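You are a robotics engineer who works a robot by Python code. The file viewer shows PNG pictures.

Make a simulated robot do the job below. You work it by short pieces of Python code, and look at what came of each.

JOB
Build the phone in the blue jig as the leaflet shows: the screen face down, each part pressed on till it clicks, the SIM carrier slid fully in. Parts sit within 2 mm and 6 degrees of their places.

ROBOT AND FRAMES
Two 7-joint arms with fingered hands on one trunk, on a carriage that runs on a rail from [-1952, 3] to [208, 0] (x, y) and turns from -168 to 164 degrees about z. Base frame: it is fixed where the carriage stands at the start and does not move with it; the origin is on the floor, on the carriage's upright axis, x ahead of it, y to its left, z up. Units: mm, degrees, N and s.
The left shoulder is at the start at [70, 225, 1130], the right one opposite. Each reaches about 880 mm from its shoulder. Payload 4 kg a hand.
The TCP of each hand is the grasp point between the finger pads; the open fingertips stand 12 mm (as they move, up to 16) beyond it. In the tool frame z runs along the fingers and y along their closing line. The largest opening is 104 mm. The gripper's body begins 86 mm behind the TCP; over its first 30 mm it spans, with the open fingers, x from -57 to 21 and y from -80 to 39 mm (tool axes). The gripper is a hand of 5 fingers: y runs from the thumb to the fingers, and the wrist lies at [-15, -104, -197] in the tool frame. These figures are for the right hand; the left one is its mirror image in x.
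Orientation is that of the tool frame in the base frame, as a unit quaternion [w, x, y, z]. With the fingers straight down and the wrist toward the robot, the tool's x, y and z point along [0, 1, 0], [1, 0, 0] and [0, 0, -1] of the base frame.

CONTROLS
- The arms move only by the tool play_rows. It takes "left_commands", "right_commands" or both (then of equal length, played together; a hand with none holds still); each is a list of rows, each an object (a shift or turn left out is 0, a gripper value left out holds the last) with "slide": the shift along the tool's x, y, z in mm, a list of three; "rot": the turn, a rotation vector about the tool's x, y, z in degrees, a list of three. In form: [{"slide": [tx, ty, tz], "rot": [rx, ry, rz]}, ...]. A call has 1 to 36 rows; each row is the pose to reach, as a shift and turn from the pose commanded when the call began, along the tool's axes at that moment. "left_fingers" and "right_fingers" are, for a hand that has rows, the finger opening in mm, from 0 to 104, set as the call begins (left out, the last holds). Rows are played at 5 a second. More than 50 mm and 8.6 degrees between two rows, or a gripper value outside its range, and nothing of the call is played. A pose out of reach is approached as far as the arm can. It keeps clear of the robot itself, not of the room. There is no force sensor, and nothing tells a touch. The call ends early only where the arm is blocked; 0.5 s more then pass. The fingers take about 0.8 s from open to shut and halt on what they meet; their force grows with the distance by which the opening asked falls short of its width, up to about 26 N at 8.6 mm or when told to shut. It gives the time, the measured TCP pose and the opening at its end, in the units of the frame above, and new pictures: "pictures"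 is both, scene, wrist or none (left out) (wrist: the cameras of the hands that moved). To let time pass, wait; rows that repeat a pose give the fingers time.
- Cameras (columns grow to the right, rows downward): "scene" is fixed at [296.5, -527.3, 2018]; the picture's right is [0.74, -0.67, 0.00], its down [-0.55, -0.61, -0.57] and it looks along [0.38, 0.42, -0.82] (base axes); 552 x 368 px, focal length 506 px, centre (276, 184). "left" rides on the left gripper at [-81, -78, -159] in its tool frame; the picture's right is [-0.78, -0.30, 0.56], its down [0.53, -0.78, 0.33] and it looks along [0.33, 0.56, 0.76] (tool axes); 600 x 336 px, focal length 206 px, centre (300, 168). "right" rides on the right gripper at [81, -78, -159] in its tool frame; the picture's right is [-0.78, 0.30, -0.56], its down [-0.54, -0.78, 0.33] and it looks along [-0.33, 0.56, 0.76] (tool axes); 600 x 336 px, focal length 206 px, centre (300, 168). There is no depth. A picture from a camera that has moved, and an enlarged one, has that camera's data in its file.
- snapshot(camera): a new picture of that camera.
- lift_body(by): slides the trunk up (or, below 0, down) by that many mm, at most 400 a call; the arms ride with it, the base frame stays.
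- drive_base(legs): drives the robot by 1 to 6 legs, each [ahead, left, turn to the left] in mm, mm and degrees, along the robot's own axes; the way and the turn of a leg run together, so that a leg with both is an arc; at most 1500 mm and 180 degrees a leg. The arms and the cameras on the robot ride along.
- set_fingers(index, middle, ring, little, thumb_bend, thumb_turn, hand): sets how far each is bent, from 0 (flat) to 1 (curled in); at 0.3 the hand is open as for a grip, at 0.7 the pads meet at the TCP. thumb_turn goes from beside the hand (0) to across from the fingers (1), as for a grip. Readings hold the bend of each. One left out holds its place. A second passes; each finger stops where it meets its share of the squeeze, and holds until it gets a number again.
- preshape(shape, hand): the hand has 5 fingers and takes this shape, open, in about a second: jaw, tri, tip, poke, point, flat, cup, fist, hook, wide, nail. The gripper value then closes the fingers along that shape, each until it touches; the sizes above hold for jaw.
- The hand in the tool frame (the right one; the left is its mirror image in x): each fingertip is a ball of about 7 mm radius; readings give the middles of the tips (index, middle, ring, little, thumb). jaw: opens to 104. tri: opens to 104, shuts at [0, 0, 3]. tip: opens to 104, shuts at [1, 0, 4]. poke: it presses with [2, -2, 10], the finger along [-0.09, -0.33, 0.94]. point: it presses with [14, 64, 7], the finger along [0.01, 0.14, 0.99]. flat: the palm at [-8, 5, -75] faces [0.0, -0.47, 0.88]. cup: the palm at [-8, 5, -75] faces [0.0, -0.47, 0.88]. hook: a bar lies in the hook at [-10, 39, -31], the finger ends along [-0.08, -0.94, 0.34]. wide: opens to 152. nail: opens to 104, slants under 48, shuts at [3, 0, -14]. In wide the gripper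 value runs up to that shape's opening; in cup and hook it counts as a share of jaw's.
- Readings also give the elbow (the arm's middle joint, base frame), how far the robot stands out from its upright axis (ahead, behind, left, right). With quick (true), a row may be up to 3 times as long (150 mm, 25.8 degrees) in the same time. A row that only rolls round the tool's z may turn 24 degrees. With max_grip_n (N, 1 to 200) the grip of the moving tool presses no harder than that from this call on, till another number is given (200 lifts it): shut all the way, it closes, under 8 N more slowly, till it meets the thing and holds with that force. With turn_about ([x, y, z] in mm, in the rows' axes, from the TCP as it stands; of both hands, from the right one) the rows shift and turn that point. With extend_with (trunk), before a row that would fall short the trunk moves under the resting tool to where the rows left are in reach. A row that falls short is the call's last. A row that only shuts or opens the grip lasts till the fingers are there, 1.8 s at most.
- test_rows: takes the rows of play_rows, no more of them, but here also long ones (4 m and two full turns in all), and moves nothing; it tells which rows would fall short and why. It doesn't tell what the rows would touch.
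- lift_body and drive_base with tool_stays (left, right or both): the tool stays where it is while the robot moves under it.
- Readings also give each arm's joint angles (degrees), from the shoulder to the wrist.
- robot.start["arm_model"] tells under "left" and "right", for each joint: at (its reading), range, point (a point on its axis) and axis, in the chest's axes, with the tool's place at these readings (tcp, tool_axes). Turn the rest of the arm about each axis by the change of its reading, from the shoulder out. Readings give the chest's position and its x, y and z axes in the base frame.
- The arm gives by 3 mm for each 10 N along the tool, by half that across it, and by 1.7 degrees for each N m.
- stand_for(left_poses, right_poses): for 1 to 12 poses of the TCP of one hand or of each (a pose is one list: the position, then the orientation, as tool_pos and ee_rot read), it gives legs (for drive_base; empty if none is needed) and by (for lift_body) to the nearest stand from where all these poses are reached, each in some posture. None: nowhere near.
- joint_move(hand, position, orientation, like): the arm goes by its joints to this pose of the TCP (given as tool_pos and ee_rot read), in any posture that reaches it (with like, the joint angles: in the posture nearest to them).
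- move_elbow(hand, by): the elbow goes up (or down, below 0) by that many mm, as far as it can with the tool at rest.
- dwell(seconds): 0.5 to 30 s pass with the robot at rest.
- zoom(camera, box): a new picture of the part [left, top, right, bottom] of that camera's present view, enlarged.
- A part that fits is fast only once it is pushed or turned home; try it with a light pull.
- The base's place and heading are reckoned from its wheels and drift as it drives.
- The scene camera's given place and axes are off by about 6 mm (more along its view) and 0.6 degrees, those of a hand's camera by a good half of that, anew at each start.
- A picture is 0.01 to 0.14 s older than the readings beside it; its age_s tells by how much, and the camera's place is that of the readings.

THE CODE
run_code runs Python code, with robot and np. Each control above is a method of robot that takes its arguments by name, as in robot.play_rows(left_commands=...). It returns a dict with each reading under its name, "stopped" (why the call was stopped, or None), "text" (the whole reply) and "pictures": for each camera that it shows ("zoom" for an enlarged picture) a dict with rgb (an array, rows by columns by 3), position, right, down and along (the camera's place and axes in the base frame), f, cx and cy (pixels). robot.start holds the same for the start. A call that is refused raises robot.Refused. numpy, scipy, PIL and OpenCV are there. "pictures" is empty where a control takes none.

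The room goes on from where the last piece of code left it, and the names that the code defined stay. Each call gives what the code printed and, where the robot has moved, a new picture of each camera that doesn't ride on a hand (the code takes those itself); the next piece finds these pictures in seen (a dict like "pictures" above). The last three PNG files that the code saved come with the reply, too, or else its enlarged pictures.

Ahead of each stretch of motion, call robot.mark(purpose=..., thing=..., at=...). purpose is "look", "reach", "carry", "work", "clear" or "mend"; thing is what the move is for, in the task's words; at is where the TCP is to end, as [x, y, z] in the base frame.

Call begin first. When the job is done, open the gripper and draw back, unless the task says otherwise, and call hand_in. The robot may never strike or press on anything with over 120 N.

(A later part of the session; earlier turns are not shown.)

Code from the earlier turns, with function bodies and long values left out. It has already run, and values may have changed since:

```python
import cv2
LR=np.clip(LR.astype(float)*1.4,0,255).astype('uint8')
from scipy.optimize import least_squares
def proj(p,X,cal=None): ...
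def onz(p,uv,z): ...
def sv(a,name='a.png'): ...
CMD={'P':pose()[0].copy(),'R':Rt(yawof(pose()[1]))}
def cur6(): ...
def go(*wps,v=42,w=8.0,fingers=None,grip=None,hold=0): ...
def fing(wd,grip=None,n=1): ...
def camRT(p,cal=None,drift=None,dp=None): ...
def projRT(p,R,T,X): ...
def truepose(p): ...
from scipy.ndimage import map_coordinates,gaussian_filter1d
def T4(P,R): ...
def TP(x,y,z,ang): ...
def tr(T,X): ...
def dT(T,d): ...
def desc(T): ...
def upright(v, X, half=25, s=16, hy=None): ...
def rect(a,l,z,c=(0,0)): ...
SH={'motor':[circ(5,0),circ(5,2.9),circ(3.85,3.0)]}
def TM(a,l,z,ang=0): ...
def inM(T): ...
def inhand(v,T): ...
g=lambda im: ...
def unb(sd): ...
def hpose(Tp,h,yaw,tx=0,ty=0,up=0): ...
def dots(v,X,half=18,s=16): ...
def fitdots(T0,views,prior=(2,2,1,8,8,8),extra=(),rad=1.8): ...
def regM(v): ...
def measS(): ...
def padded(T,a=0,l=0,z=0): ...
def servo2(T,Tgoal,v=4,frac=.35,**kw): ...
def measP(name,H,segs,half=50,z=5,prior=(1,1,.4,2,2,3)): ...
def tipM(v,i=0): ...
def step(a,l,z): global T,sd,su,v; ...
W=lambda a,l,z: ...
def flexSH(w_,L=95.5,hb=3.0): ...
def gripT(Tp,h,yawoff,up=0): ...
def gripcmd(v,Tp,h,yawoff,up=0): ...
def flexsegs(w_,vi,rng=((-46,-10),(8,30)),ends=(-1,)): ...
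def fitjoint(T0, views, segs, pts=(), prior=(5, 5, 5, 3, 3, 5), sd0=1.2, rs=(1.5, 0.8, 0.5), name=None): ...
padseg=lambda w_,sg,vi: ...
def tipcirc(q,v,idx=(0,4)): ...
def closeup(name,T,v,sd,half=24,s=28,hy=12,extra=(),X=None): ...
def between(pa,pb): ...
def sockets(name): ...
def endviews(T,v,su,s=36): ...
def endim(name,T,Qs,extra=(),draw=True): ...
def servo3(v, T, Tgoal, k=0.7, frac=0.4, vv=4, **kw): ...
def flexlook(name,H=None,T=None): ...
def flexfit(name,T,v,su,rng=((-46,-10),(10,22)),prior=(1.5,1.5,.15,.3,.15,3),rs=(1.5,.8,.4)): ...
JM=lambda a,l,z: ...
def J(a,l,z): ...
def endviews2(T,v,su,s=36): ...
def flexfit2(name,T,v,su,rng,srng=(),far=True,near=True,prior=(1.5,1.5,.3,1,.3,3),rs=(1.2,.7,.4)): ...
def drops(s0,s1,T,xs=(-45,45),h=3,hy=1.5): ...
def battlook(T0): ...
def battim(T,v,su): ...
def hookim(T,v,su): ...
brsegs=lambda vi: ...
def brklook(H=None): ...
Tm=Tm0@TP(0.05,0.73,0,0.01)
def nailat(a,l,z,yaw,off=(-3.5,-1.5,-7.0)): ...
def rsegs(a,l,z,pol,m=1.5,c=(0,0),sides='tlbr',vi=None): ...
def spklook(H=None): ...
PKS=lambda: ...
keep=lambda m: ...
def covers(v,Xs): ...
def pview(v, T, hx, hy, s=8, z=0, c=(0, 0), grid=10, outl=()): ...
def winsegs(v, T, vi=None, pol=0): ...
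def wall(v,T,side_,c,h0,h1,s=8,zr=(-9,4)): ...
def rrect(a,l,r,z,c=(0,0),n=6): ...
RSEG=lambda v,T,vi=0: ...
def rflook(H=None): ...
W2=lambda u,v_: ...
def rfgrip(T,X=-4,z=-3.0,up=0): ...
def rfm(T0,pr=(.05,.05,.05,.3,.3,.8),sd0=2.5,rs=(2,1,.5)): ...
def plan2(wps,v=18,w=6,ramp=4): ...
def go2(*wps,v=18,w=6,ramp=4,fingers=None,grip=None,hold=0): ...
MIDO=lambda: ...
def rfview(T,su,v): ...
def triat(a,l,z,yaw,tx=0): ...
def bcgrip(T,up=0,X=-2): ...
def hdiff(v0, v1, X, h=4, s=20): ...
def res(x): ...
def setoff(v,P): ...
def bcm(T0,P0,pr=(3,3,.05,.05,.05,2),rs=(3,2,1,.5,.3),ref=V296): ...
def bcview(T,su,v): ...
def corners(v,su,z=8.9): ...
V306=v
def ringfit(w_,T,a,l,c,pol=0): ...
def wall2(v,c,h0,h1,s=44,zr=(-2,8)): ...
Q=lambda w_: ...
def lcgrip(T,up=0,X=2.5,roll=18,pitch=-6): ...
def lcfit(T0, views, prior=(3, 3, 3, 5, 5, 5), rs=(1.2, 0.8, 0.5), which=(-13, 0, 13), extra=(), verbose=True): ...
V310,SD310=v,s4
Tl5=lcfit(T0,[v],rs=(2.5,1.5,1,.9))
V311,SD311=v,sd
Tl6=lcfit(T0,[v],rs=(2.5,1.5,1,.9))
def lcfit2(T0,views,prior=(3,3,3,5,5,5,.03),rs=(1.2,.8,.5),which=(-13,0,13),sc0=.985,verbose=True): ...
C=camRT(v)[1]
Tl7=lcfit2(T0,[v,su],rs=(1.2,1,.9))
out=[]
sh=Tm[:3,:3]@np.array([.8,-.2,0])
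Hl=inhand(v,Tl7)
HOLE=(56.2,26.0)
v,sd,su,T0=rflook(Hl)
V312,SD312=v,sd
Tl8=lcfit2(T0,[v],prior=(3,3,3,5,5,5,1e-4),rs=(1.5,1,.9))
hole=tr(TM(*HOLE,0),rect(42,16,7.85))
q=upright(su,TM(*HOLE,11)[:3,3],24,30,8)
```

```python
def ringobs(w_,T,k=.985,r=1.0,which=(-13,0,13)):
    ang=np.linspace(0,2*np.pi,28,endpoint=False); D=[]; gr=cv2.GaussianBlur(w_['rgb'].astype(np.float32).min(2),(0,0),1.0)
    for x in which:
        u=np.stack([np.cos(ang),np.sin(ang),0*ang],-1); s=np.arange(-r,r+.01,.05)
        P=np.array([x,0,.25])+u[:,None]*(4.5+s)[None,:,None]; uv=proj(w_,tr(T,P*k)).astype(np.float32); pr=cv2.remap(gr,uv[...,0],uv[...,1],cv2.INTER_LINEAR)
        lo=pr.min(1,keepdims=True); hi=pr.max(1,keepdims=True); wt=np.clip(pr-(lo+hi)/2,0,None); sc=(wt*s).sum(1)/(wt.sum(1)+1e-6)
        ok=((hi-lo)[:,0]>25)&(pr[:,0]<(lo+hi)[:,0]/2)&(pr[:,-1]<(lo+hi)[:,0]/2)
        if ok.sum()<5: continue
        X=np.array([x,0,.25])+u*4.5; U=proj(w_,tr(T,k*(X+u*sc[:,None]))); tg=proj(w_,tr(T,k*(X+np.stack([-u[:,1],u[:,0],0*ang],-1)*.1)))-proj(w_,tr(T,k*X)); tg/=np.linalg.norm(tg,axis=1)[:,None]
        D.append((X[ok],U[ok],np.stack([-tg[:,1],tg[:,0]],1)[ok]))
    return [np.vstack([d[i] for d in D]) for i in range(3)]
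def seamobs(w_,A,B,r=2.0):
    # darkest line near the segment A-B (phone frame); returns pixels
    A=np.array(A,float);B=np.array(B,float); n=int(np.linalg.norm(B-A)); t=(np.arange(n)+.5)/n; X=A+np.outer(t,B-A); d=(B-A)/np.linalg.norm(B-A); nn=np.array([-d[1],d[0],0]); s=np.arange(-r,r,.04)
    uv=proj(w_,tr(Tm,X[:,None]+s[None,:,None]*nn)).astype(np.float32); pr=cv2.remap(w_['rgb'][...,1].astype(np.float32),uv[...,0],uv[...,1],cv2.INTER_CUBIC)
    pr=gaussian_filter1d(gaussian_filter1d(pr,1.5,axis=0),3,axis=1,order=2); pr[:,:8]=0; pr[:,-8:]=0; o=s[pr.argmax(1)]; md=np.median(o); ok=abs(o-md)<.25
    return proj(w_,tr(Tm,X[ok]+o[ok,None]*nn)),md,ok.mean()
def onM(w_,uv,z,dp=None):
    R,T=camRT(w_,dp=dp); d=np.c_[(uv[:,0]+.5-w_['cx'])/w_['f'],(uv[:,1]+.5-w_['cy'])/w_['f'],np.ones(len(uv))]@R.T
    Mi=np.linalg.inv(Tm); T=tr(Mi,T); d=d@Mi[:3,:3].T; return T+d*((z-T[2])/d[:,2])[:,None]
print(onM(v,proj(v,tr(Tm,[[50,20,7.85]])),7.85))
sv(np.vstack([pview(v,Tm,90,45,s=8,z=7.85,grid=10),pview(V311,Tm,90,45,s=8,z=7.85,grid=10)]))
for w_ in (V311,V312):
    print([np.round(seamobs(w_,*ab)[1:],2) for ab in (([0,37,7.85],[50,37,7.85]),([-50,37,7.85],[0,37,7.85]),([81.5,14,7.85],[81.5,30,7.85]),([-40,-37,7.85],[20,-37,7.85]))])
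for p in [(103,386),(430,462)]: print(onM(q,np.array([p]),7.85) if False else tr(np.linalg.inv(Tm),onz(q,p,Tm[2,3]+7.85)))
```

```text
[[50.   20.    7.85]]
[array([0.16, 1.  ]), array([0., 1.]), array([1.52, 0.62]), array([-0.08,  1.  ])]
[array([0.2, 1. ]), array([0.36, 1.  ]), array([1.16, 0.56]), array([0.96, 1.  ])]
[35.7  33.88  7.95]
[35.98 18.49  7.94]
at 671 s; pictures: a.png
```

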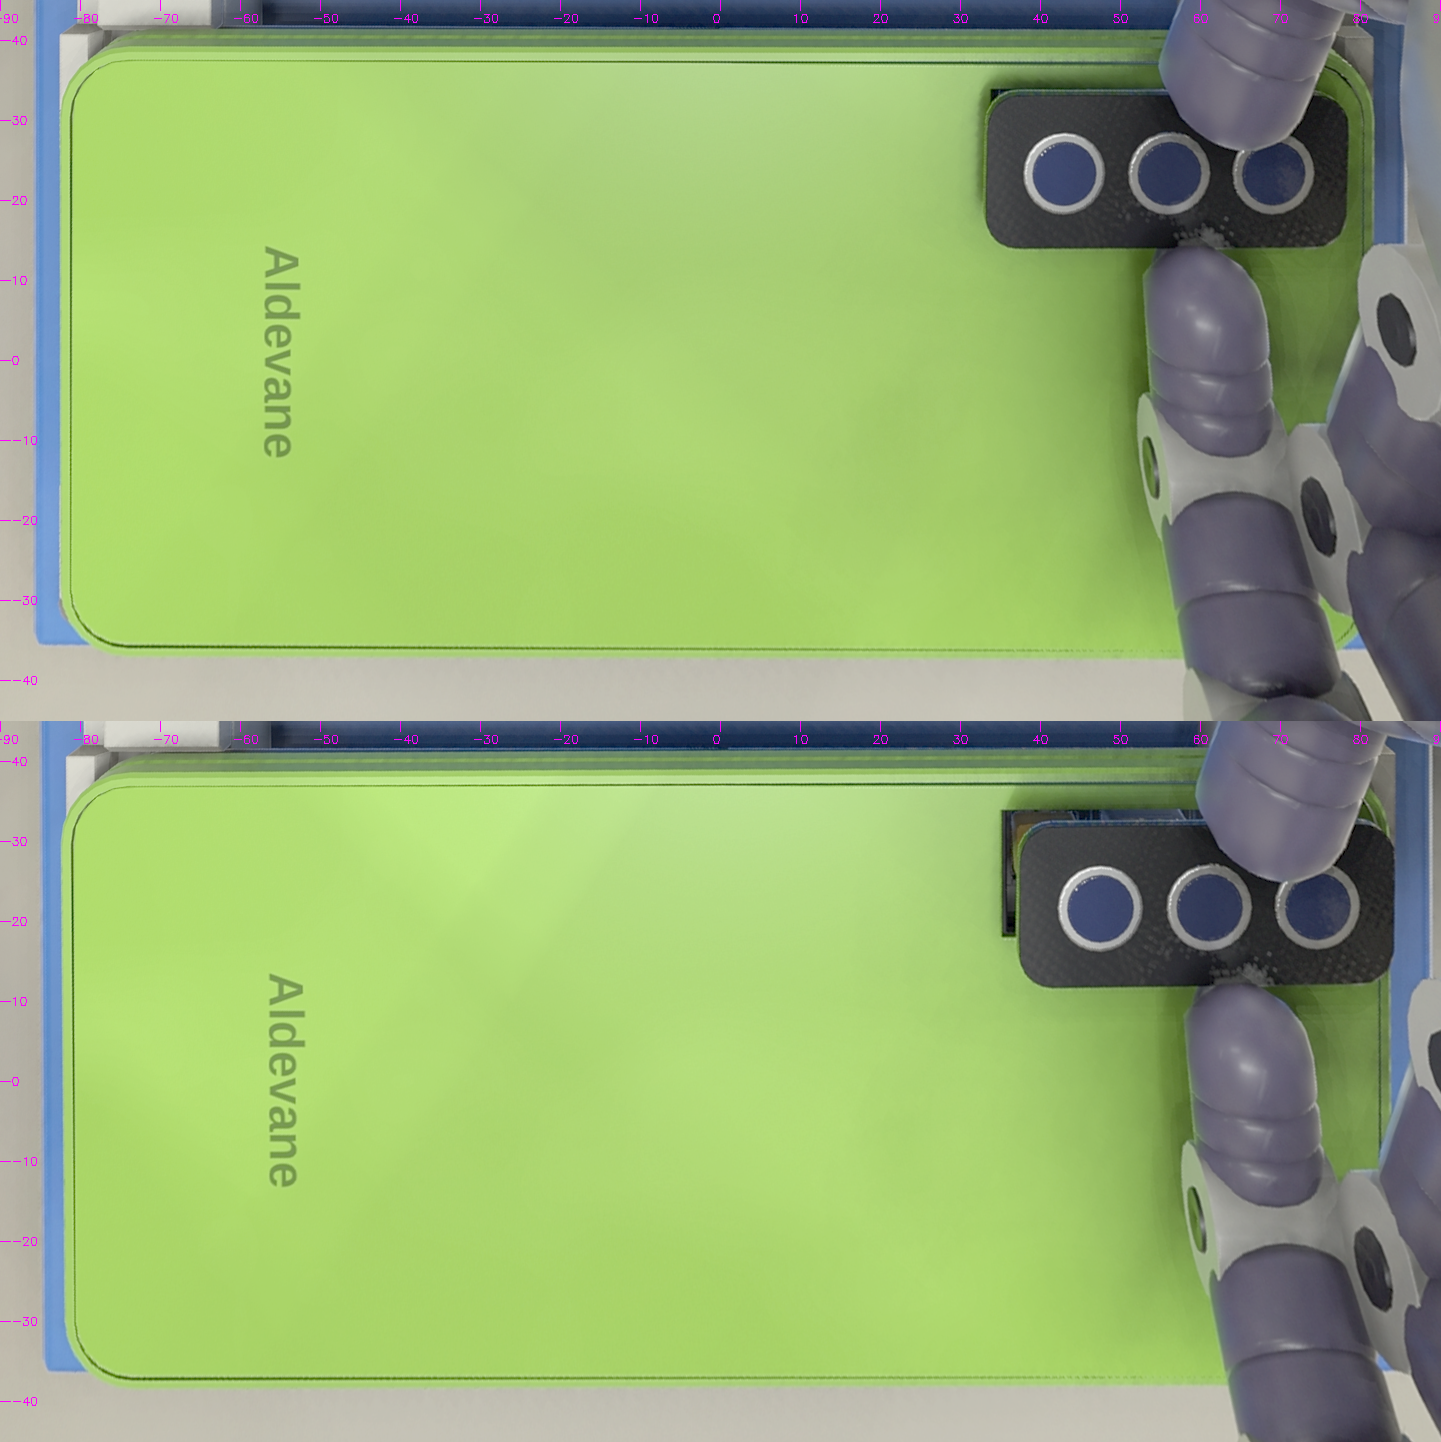

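```python
SEAM=[([-70,37.15],[-20,37.15]),([-20,37.15],[30,37.15]),([30,37.15],[72,37.15]),([-70,-37.15],[-20,-37.15]),([-20,-37.15],[30,-37.15]),([30,-37.15],[70,-37.15]),([-81.65,-28],[-81.65,0]),([-81.65,0],[-81.65,28]),([81.65,-28],[81.65,-10]),([81.65,-10],[81.65,10]),([81.65,10],[81.65,29])]
def regB(v,off=(0.9,1.2,-0.6),verbose=True):
    v['dp']=np.r_[v['raw'][0]+off-v['pose'][0],0,0,0]; d0=v['dp'].copy()
    for r in (2.2,1.0):
        D=[]
        for A,B in SEAM:
            uv,md,fr=seamobs(v,A+[7.85],B+[7.85],r)
            if fr>.55: D.append((uv,0 if A[0]==B[0] else 1,A[0] if A[0]==B[0] else A[1]))
        f=lambda d:np.r_[np.concatenate([(onM(v,uv,7.85,d)[:,ax]-c)/.1/np.sqrt(len(uv)/3) for uv,ax,c in D]),(d-d0)/[1.5,1.5,1.5,.12,.12,.2]]
        s=least_squares(f,v['dp'],loss='cauchy',f_scale=.7); v['dp']=s.x
    if verbose: print('regB',[(int(c),round(float(np.median(onM(v,uv,7.85)[:,ax]-c)),2)) for uv,ax,c in D],'true-raw',truepose(v)[0]-v['raw'][0],'rot',s.x[3:],'true-cmd',truepose(v)[0]-CMD['P'])
cor312=proj(V312,tr(Tm,[[33.8,33.9,7.85]])); cor311=proj(V311,tr(Tm,[[35.2,33.9,7.85],[35.2,18.1,7.85]]))
H312=inhand(V312,Tl8)
regB(V311); regB(V312)
print(onM(V312,cor312,7.85),onM(V311,cor311,7.85))
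Tl8=T4(*truepose(v))@H312; print(inM(Tl8))
hole=tr(TM(*HOLE,0),rect(42,16,7.85))
sv(closeup('lens',Tl8,v,su,half=30,s=22,hy=14,extra=[hole]))
```

```text
regB [(37, -0.03), (37, 0.01), (37, 0.01), (-37, 0.0), (-37, 0.01), (-37, -0.03), (-81, -0.0), (-81, -0.0), (81, 0.02), (81, -0.02)] true-raw [ 1.35  0.82 -1.23] rot [-0.06  0.16  0.03] true-cmd [1.06 1.59 4.7 ]
regB [(37, 0.01), (37, -0.02), (37, -0.04), (-37, 0.01), (-37, 0.01), (-37, 0.02), (-81, -0.03), (-81, 0.01), (81, 0.18), (81, -0.04)] true-raw [ 0.36  1.49 -1.25] rot [-0.05  0.29  0.17] true-cmd [-0.48  0.58  0.26]
[[34.69 33.79  7.85]] [[34.63 33.85  7.85]
 [34.58 18.04  7.85]]
[55.53 25.68 12.33 -0.01  0.43 -0.15]
at 671 s; pictures: a.png
```

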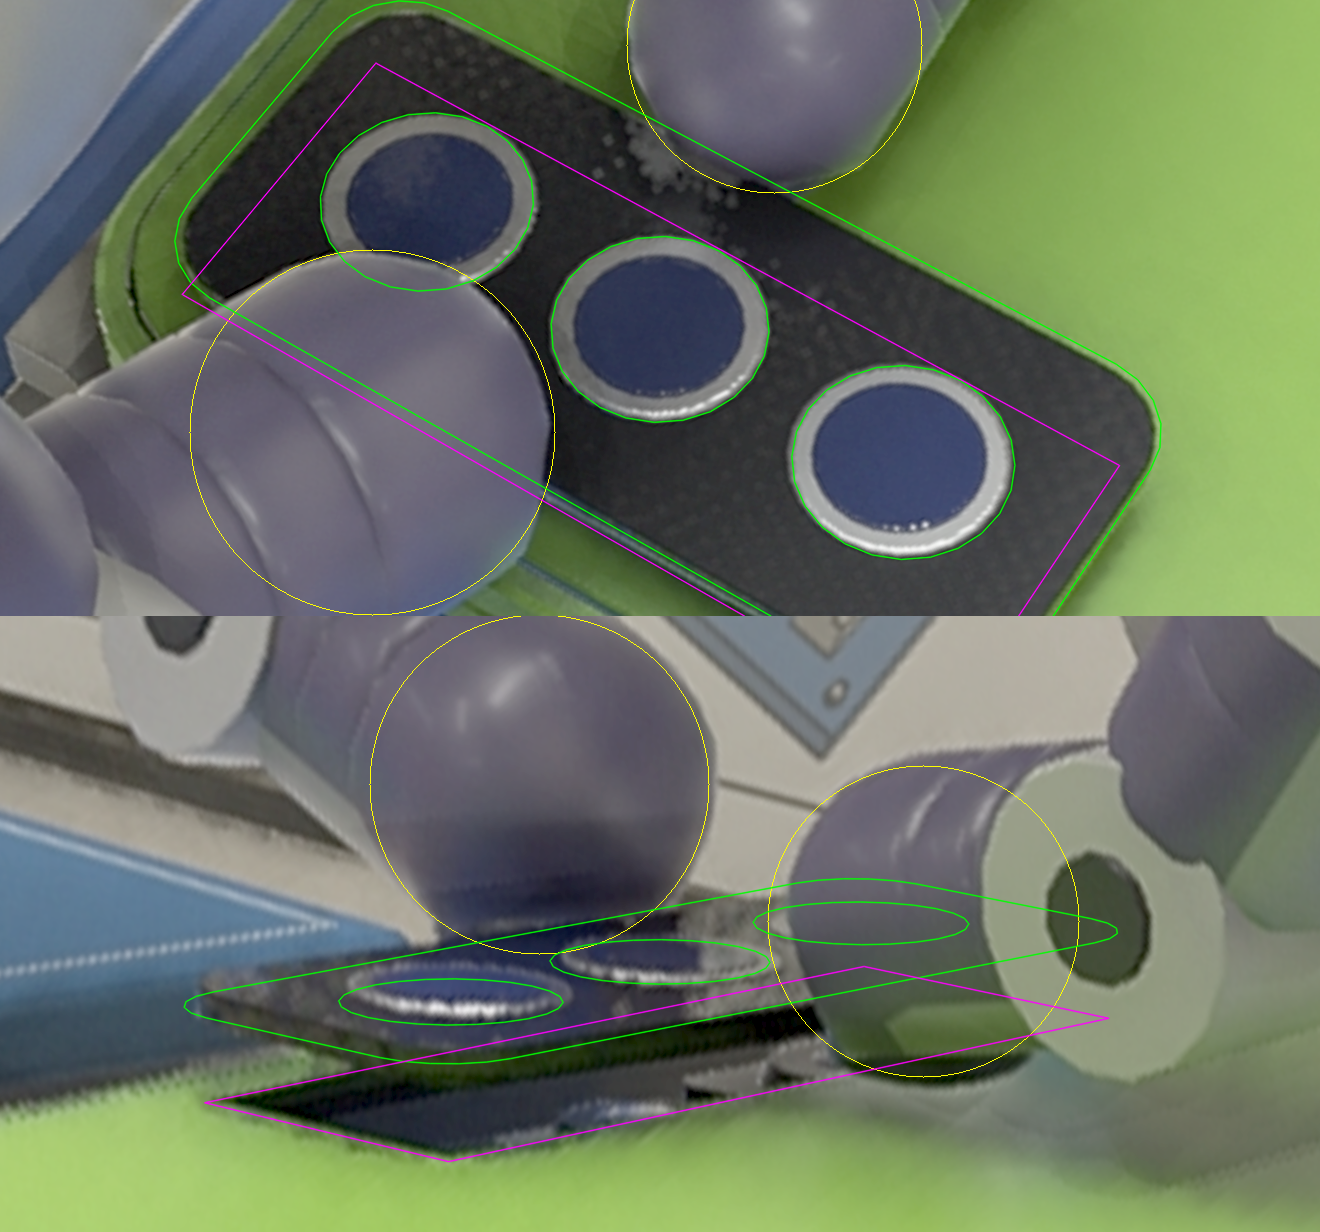

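```python
print([(o.min(0),o.max(0)) for o in SH['back']])
out=[]
for n in range(299,307):
    w_=globals().get('V%d'%n)
    if w_ is None: continue
    im=pview(w_,Tm,32,15,s=9,z=7.85,c=(56.5,26),grid=10); cv2.putText(im,str(n),(20,60),0,1,(255,0,0),2); out.append(im)
if len(out)%2: out.append(out[0]*0)
sv(np.vstack([np.hstack(out[i:i+2]) for i in range(0,len(out),2)]))
sv(pview(unb(SD311),Tm,32,15,s=18,z=7.85,c=(56.5,26),grid=5,outl=[tr(TP(*HOLE,0,0),rect(42,16,7.85))]),'b.png')
```

```text
[(array([-81.5, -37. ,   0. ]), array([81.5, 37. ,  0. ])), (array([35.5, 18. ,  0. ]), array([77.5, 34. ,  0. ]))]
at 671 s; pictures: a.png, b.png
```

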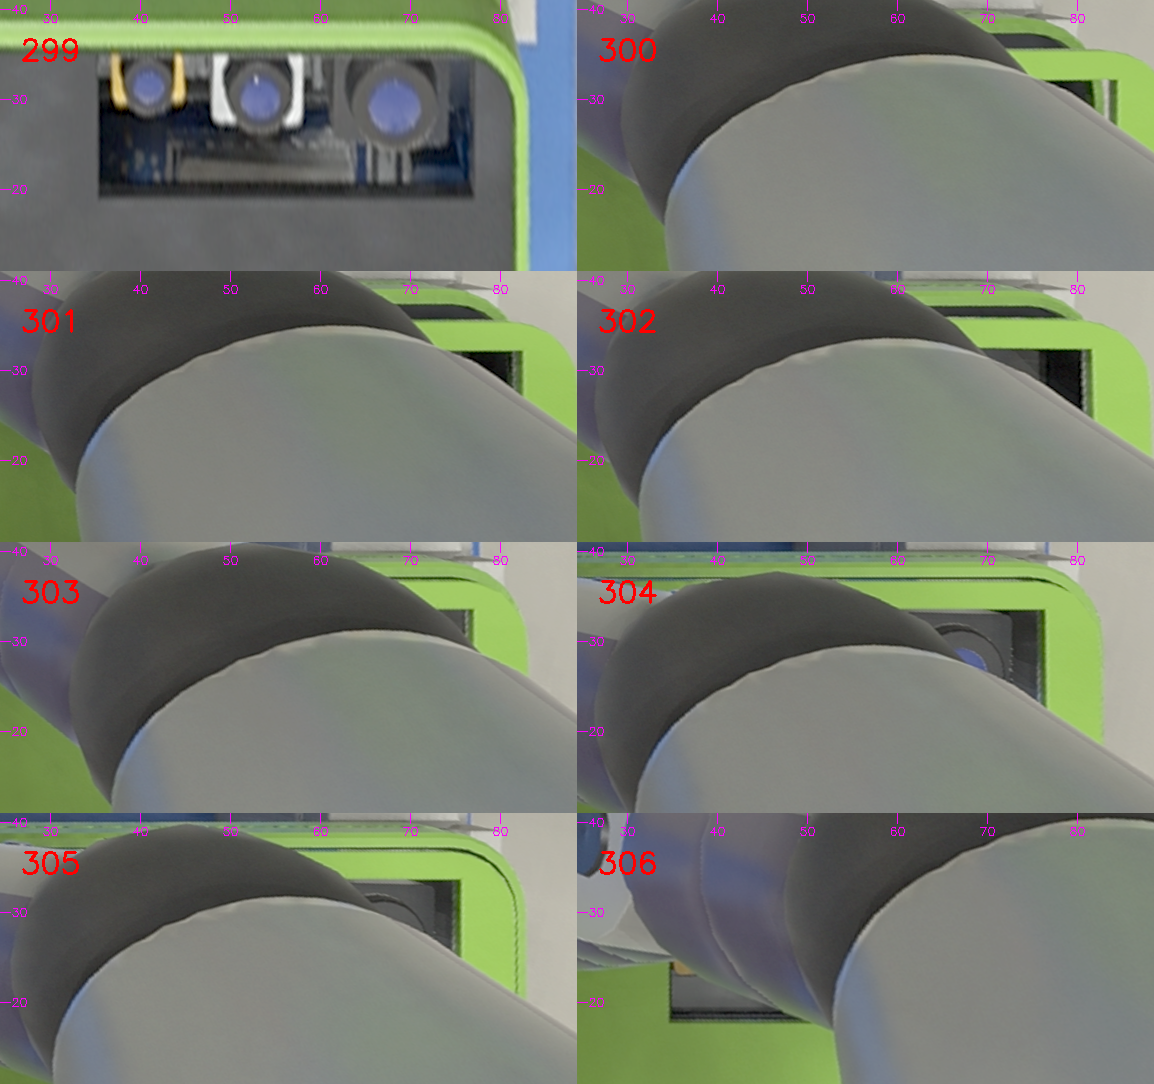

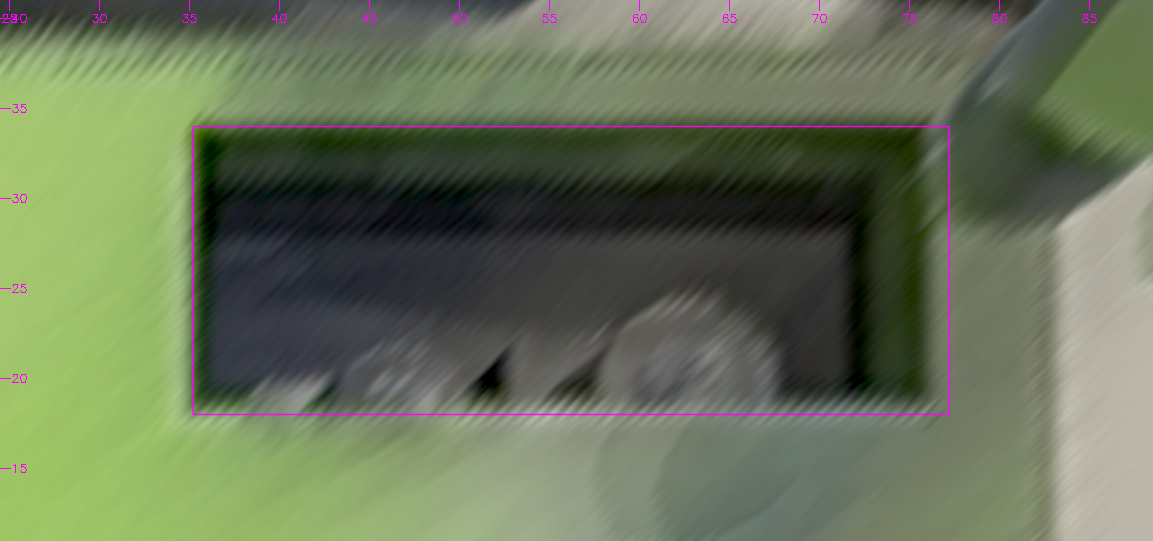

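```python
HOLE=(55.15,25.95); Hl=H312.copy()
c=cur6(); go(list(c+JM(-.3,.1,-2.9)),v=1.2)
v,sd,su,_=rflook(); regB(v); V313,SD313=v,sd
Tl9=lcfit2(T4(*truepose(v))@Hl,[v],prior=(3,3,3,5,5,5,1e-4),rs=(1.5,1,.9)); print(inM(Tl9),desc(inhand(v,Tl9)))
hole=tr(TM(*HOLE,0),rect(41,15.8,7.85))
sv(closeup('lens',Tl9,v,su,half=30,s=22,hy=14,extra=[hole]))
q=upright(su,TM(*HOLE,9)[:3,3],24,30,8); sv(g(q['rgb']),'b.png')
```

```text
t 672.3 at [ 942.5 -194.5  849.8] err [-0.92 -0.44  1.37] rot err [-0.07  0.03  0.06] w 13.6
side reg 7 [-0.9  -0.15 -0.04 -0.07  0.09 -0.11]
updTm: too few 0
regM pts 1 inl 27 dp [ 0.54  0.96 -0.65  0.05  0.01  0.08] true [ 943.04 -193.54  849.15] -cmd [-0.38  0.52  0.72]
regB [(37, 0.01), (37, 0.0), (37, 0.0), (-37, -0.0), (-37, -0.0), (-37, -0.0), (-81, 0.0), (-81, 0.0), (81, -0.01)] true-raw [ 0.77  0.34 -0.31] rot [0.03 0.03 0.14] true-cmd [-0.38  0.73  1.54]
lcfit2 [28, 28, 22] rms 0.22 scale 0.9850
[55.33 25.91 10.71  0.16  0.41 -0.44] [ -6.5   -0.45  -9.37  -5.99   5.31 178.86]
at 672 s; pictures: scene, a.png, b.png
```

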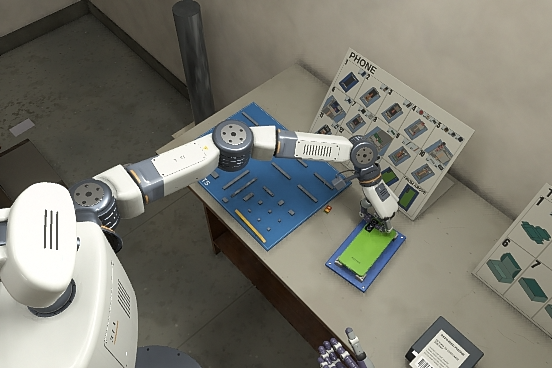

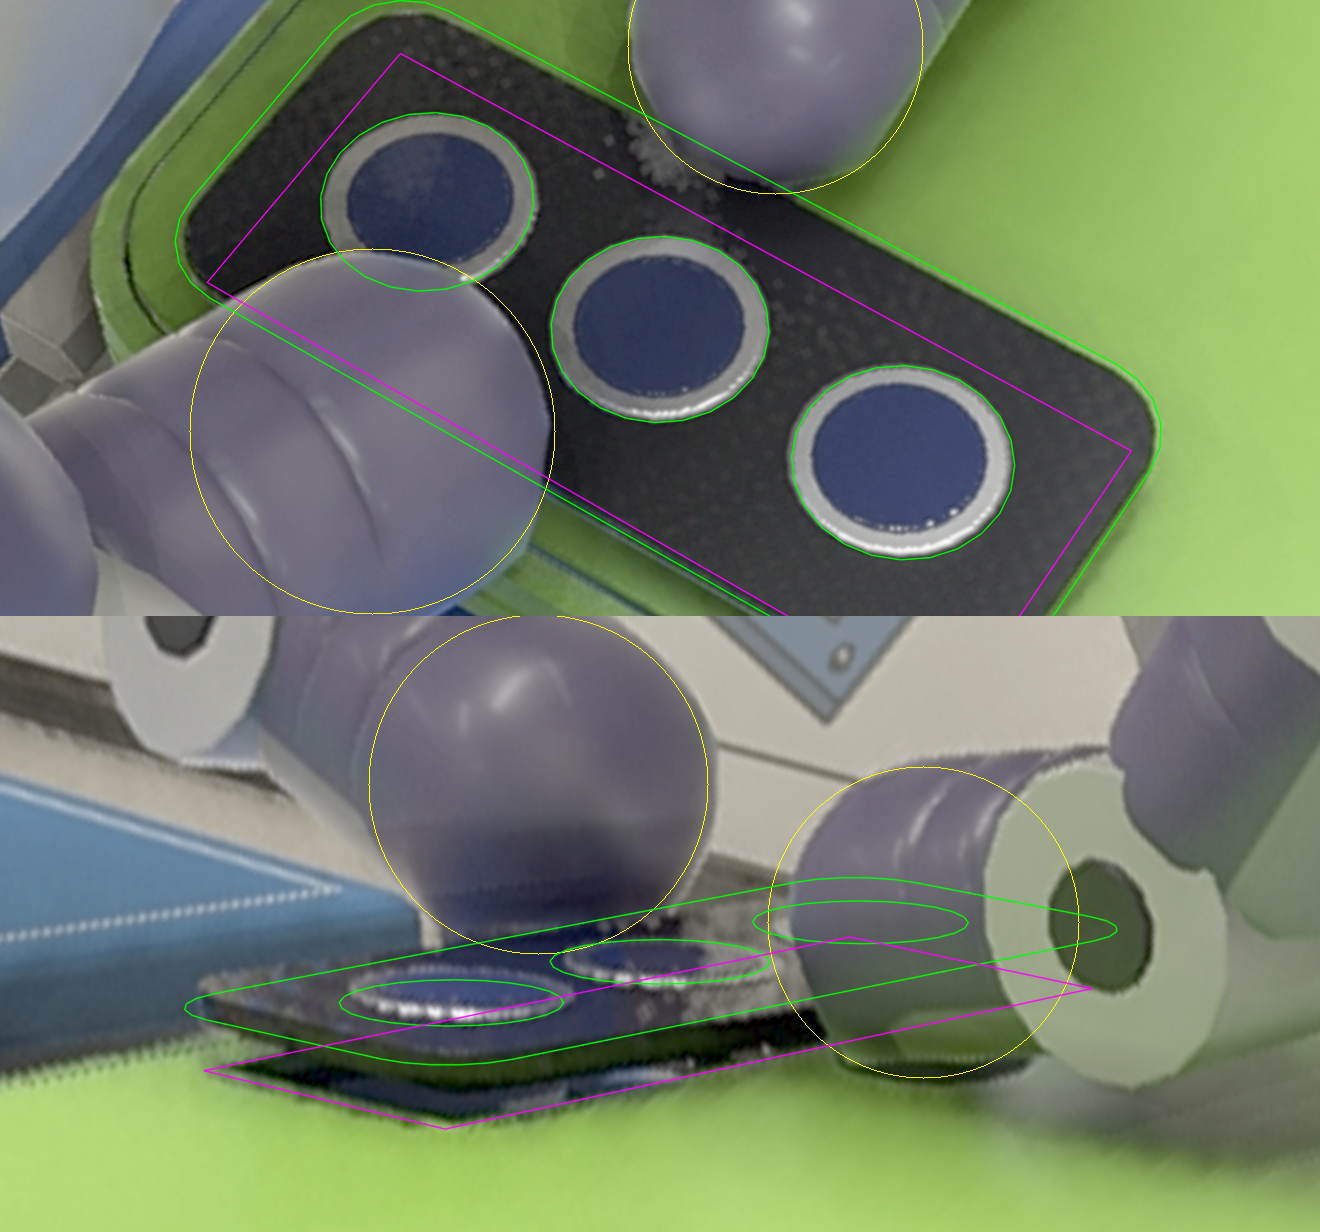

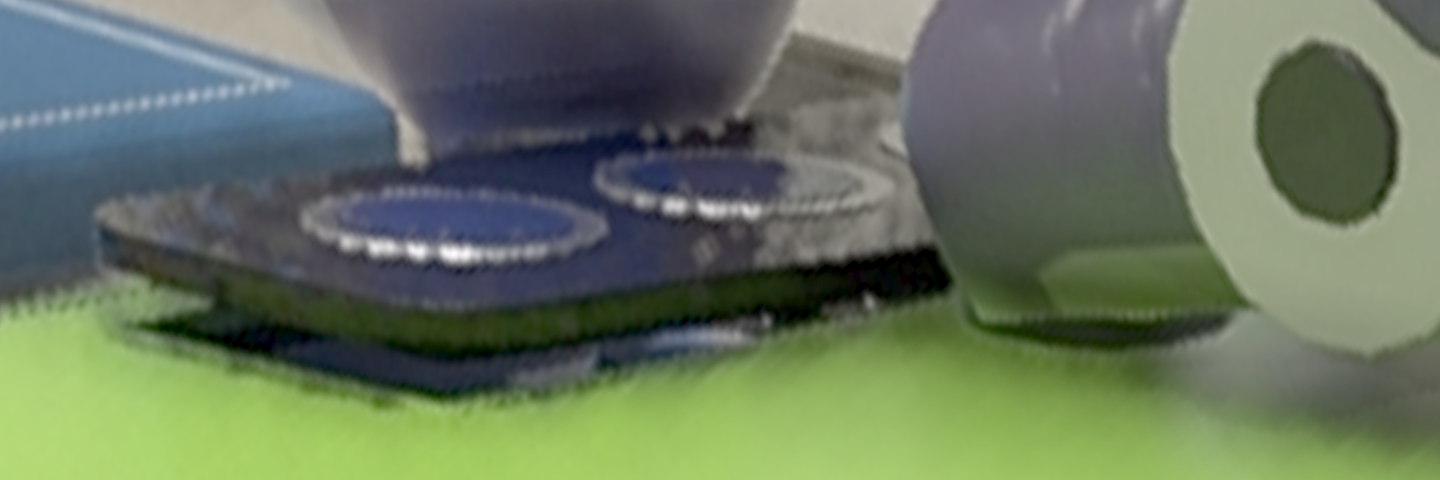

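```python
robot.mark(purpose='carry',thing='camera cover',at=CMD['P'].tolist())
c=cur6(); go(list(c+[0,0,.5,0,0,0]),v=2,fingers=0,grip=4)
fing(19,4,n=2)
v,sd,su,_=rflook(); regB(v); V314,SD314=v,sd
T0=Tl9.copy(); T0[2,3]-=1
Tl10=lcfit2(T0,[v],prior=(3,3,3,5,5,5,1e-4),rs=(1.5,1,.9)); print(inM(Tl10),desc(inhand(v,Tl10)))
sv(closeup('lens',Tl10,v,su,half=30,s=22,hy=14,extra=[hole]))
q=upright(su,TM(*HOLE,9)[:3,3],24,30,8); sv(g(q['rgb']),'b.png')
```

```text
t 672.9 at [ 942.3 -194.5  849.9] err [-1.12 -0.44  0.97] rot err [-0.07  0.03  0.06] w 13.7
w 20.0 [[-3.1, 15.8, -13.0], [8.8, -1.5, -57.4], [23.8, -4.7, -65.1], [37.0, -5.9, -69.6], [-2.4, -18.4, -15.6]] [-1.02 -0.54  0.67]
side reg 7 [-0.97 -0.22 -0.02 -0.06  0.09 -0.11]
updTm: too few 0
regM pts 1 inl 26 dp [ 1.13  1.54 -0.19  0.03 -0.04  0.06] true [ 943.53 -193.06  849.41] -cmd [0.12 1.   0.48]
regB [(37, -0.01), (37, 0.02), (37, 0.03), (-37, -0.0), (-37, -0.01), (-37, -0.02), (-81, 0.01), (-81, 0.0), (81, -0.19), (81, 0.09)] true-raw [ 0.91  0.61 -0.55] rot [ 0.11 -0.11  0.17] true-cmd [-0.39  0.83  0.56]
lcfit2 [28, 28, 28] rms 0.24 scale 0.9850
[55.28 26.08 10.6  -0.61 -2.31 -0.98] [ -6.6   -0.53  -9.74  -5.21   8.01 178.33]
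at 674 s; pictures: scene, a.png, b.png
```

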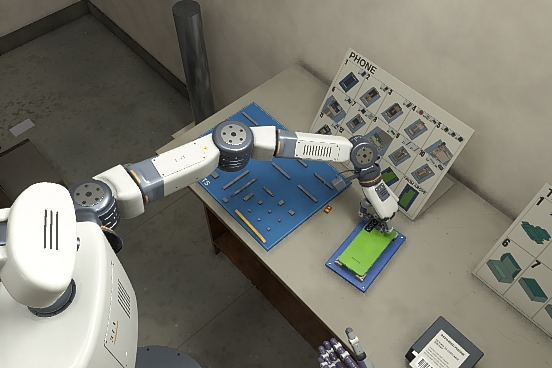

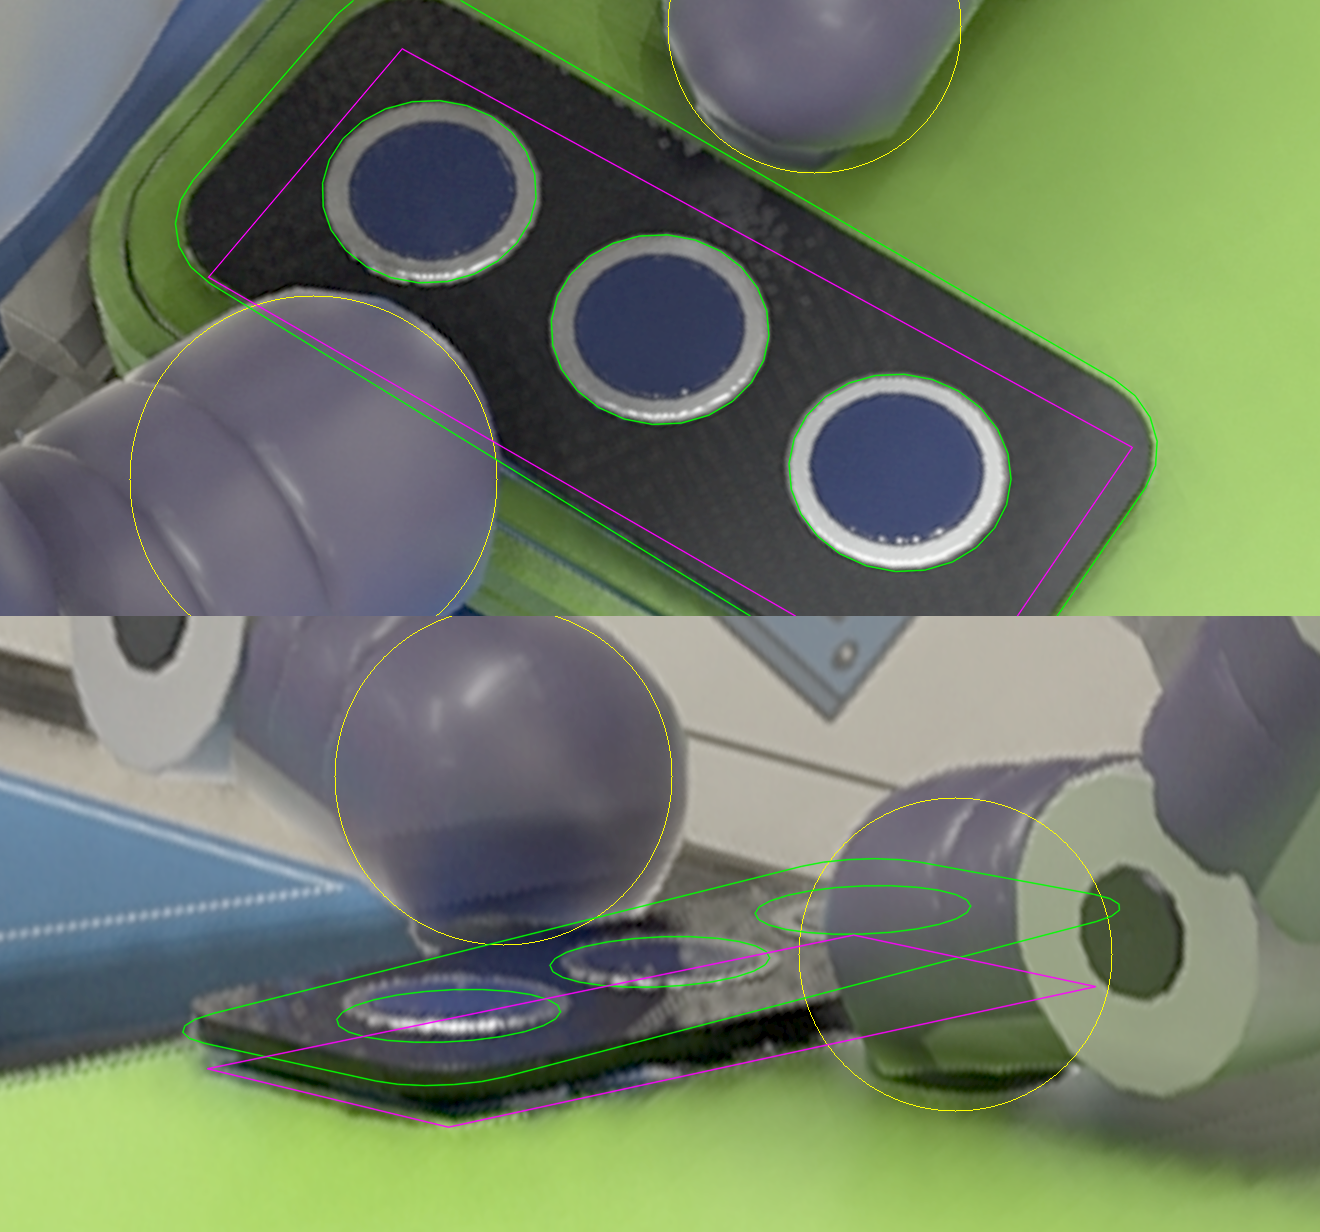

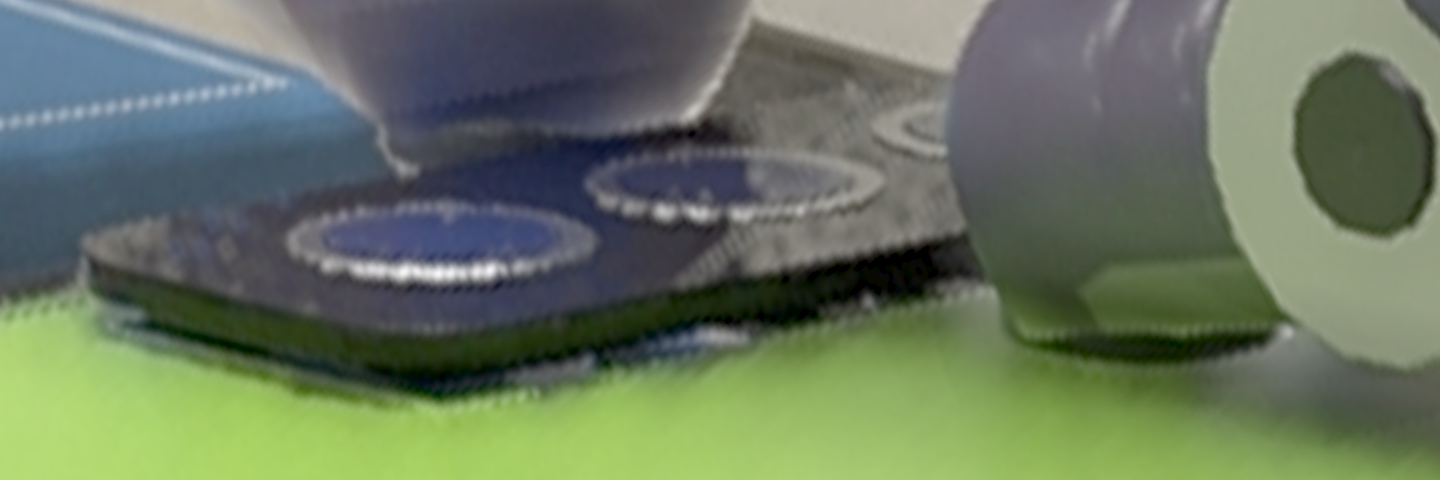

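```python
q=nailat(55.6,26,10.2,-84,off=(-3,-1.2,-7.0)); print(q,cur6())
robot.mark(purpose='work',thing='camera cover',at=q[:3].tolist())
c=cur6(); go(list(c+[0,0,4,0,0,0]),list((c+q)/2+[0,0,4.5,0,0,0]),v=4,w=3)
go(list(q+[0,0,3,0,0,0]),list(q+[0,0,2.5,0,0,0]),v=1.6,w=1.6,fingers=5,grip=7.5)
go(list(q),v=1.3)
v,sd,su,_=rflook(); regB(v); V315,SD315=v,sd
Tl11=lcfit2(Tl10,[v],prior=(3,3,3,5,5,5,1e-4),rs=(1.2,1,.9),which=(-13,13)); print(inM(Tl11),desc(inhand(v,Tl11)),tipM(v,0),tipM(v,4))
sv(closeup('lens',Tl11,v,su,half=30,s=22,hy=14,extra=[hole]))
def lcside(*sds): return np.vstack([g(upright(unb(s_),TM(*HOLE,9)[:3,3],24,30,6)['rgb']) for s_ in sds])
sv(lcside(SD314,sd),'b.png')
```

```text
[ 941.48 -194.78  852.25  -84.      0.      0.  ] [ 943.42 -194.06  848.93  -87.76    0.07   -5.81]
t 675.6 at [ 941.1 -194.6  855.6] err [-1.35 -0.18  0.51] rot err [0.07 0.08 0.01] w 18.5
t 677.0 at [ 940.4 -195.   855.8] err [-1.08 -0.22  1.05] rot err [ 0.11  0.01 -0.16] w 5.8
t 677.8 at [ 939.  -194.   853.1] err [-2.48  0.78  0.85] rot err [ 0.11  0.01 -0.16] w 5.9
side reg 7 [-0.78 -0.2  -0.17 -0.06  0.1  -0.11]
updTm: too few 0
regM pts 1 inl 25 dp [ 0.68 -0.06 -0.79 -0.07  0.1   0.11] true [ 939.68 -194.06  852.31] -cmd [-1.8   0.71  0.06]
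regB [(37, 0.02), (37, 0.02), (37, -0.0), (-37, -0.03), (-37, 0.03), (-37, -0.05), (-81, 0.14), (-81, -0.08), (81, -0.43), (81, 0.04)] true-raw [-0.11  0.56  0.15] rot [0.94 0.32 0.13] true-cmd [-2.47  0.35 -0.52]
lcfit2 [28, 16] rms 0.16 scale 0.9850
[54.47 25.82 10.25 -0.88 -3.86  0.87] [ -2.23  -1.47  -7.74  -1.46   3.94 179.73] [52.09 15.1  16.9 ] [54.2  35.63 17.2 ]
at 678 s; pictures: scene, a.png, b.png
```

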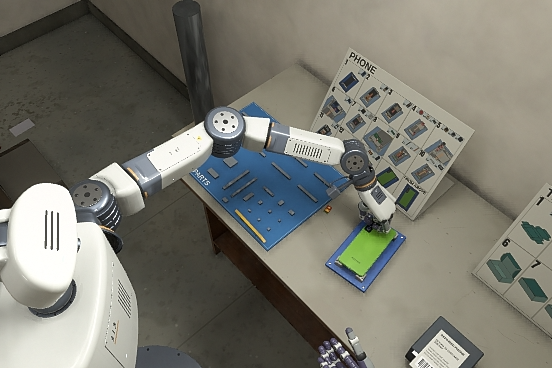

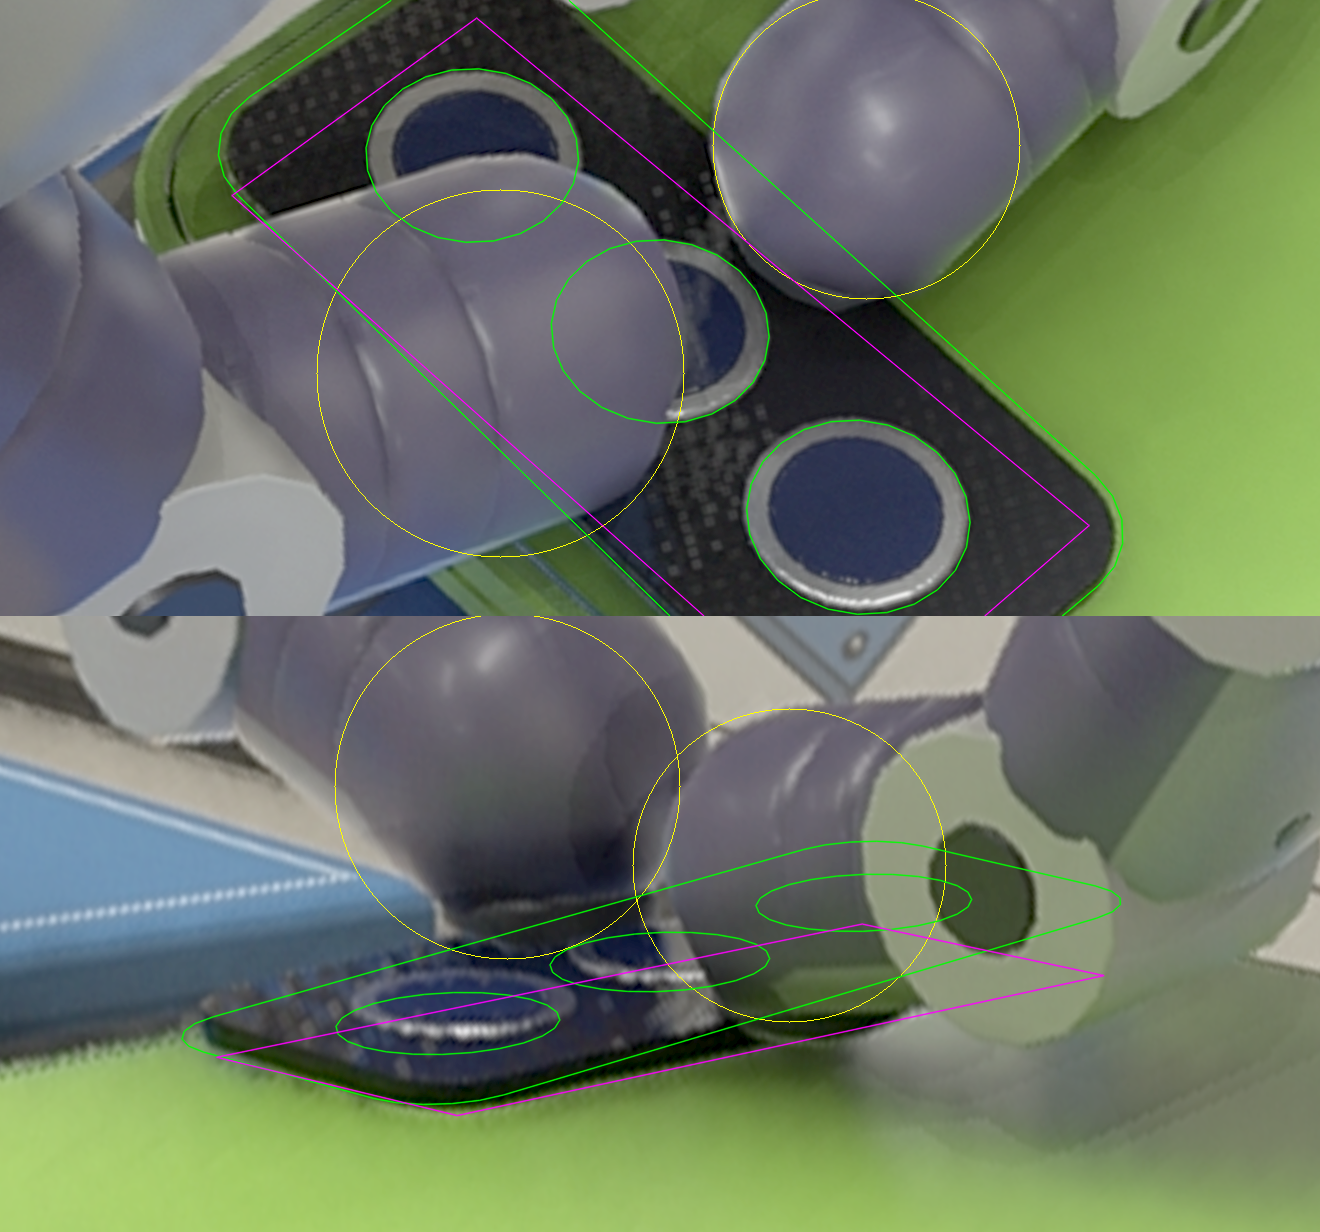

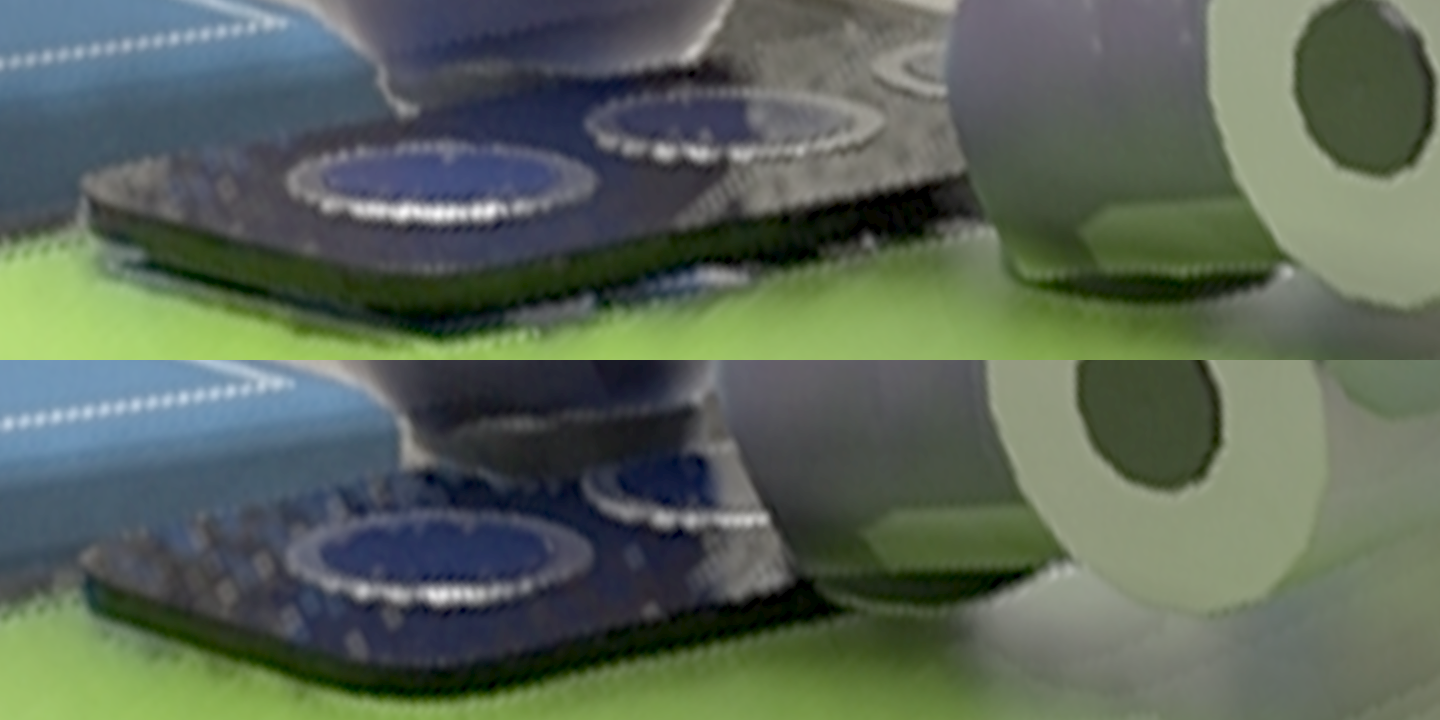

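```python
o=[g(upright(unb(SD311),TM(57,26,13)[:3,3],24,30,7)['rgb']),g(upright(unb(SD310),Tl5[:3,3]+[0,0,0],24,30,9)['rgb']),g(upright(unb(SD312),TM(55.5,26,10)[:3,3],24,30,6)['rgb'])]
sv(np.vstack([g(x) for x in o]))
print(LR.shape if hasattr(LR,'shape') else type(LR))
im=LR if hasattr(LR,'shape') else LR['rgb']
sv(cv2.resize(im,None,fx=1400/im.shape[1],fy=1400/im.shape[1],interpolation=cv2.INTER_AREA),'b.png')
```

```text
(1700, 2400, 3)
at 678 s; pictures: a.png, b.png
```

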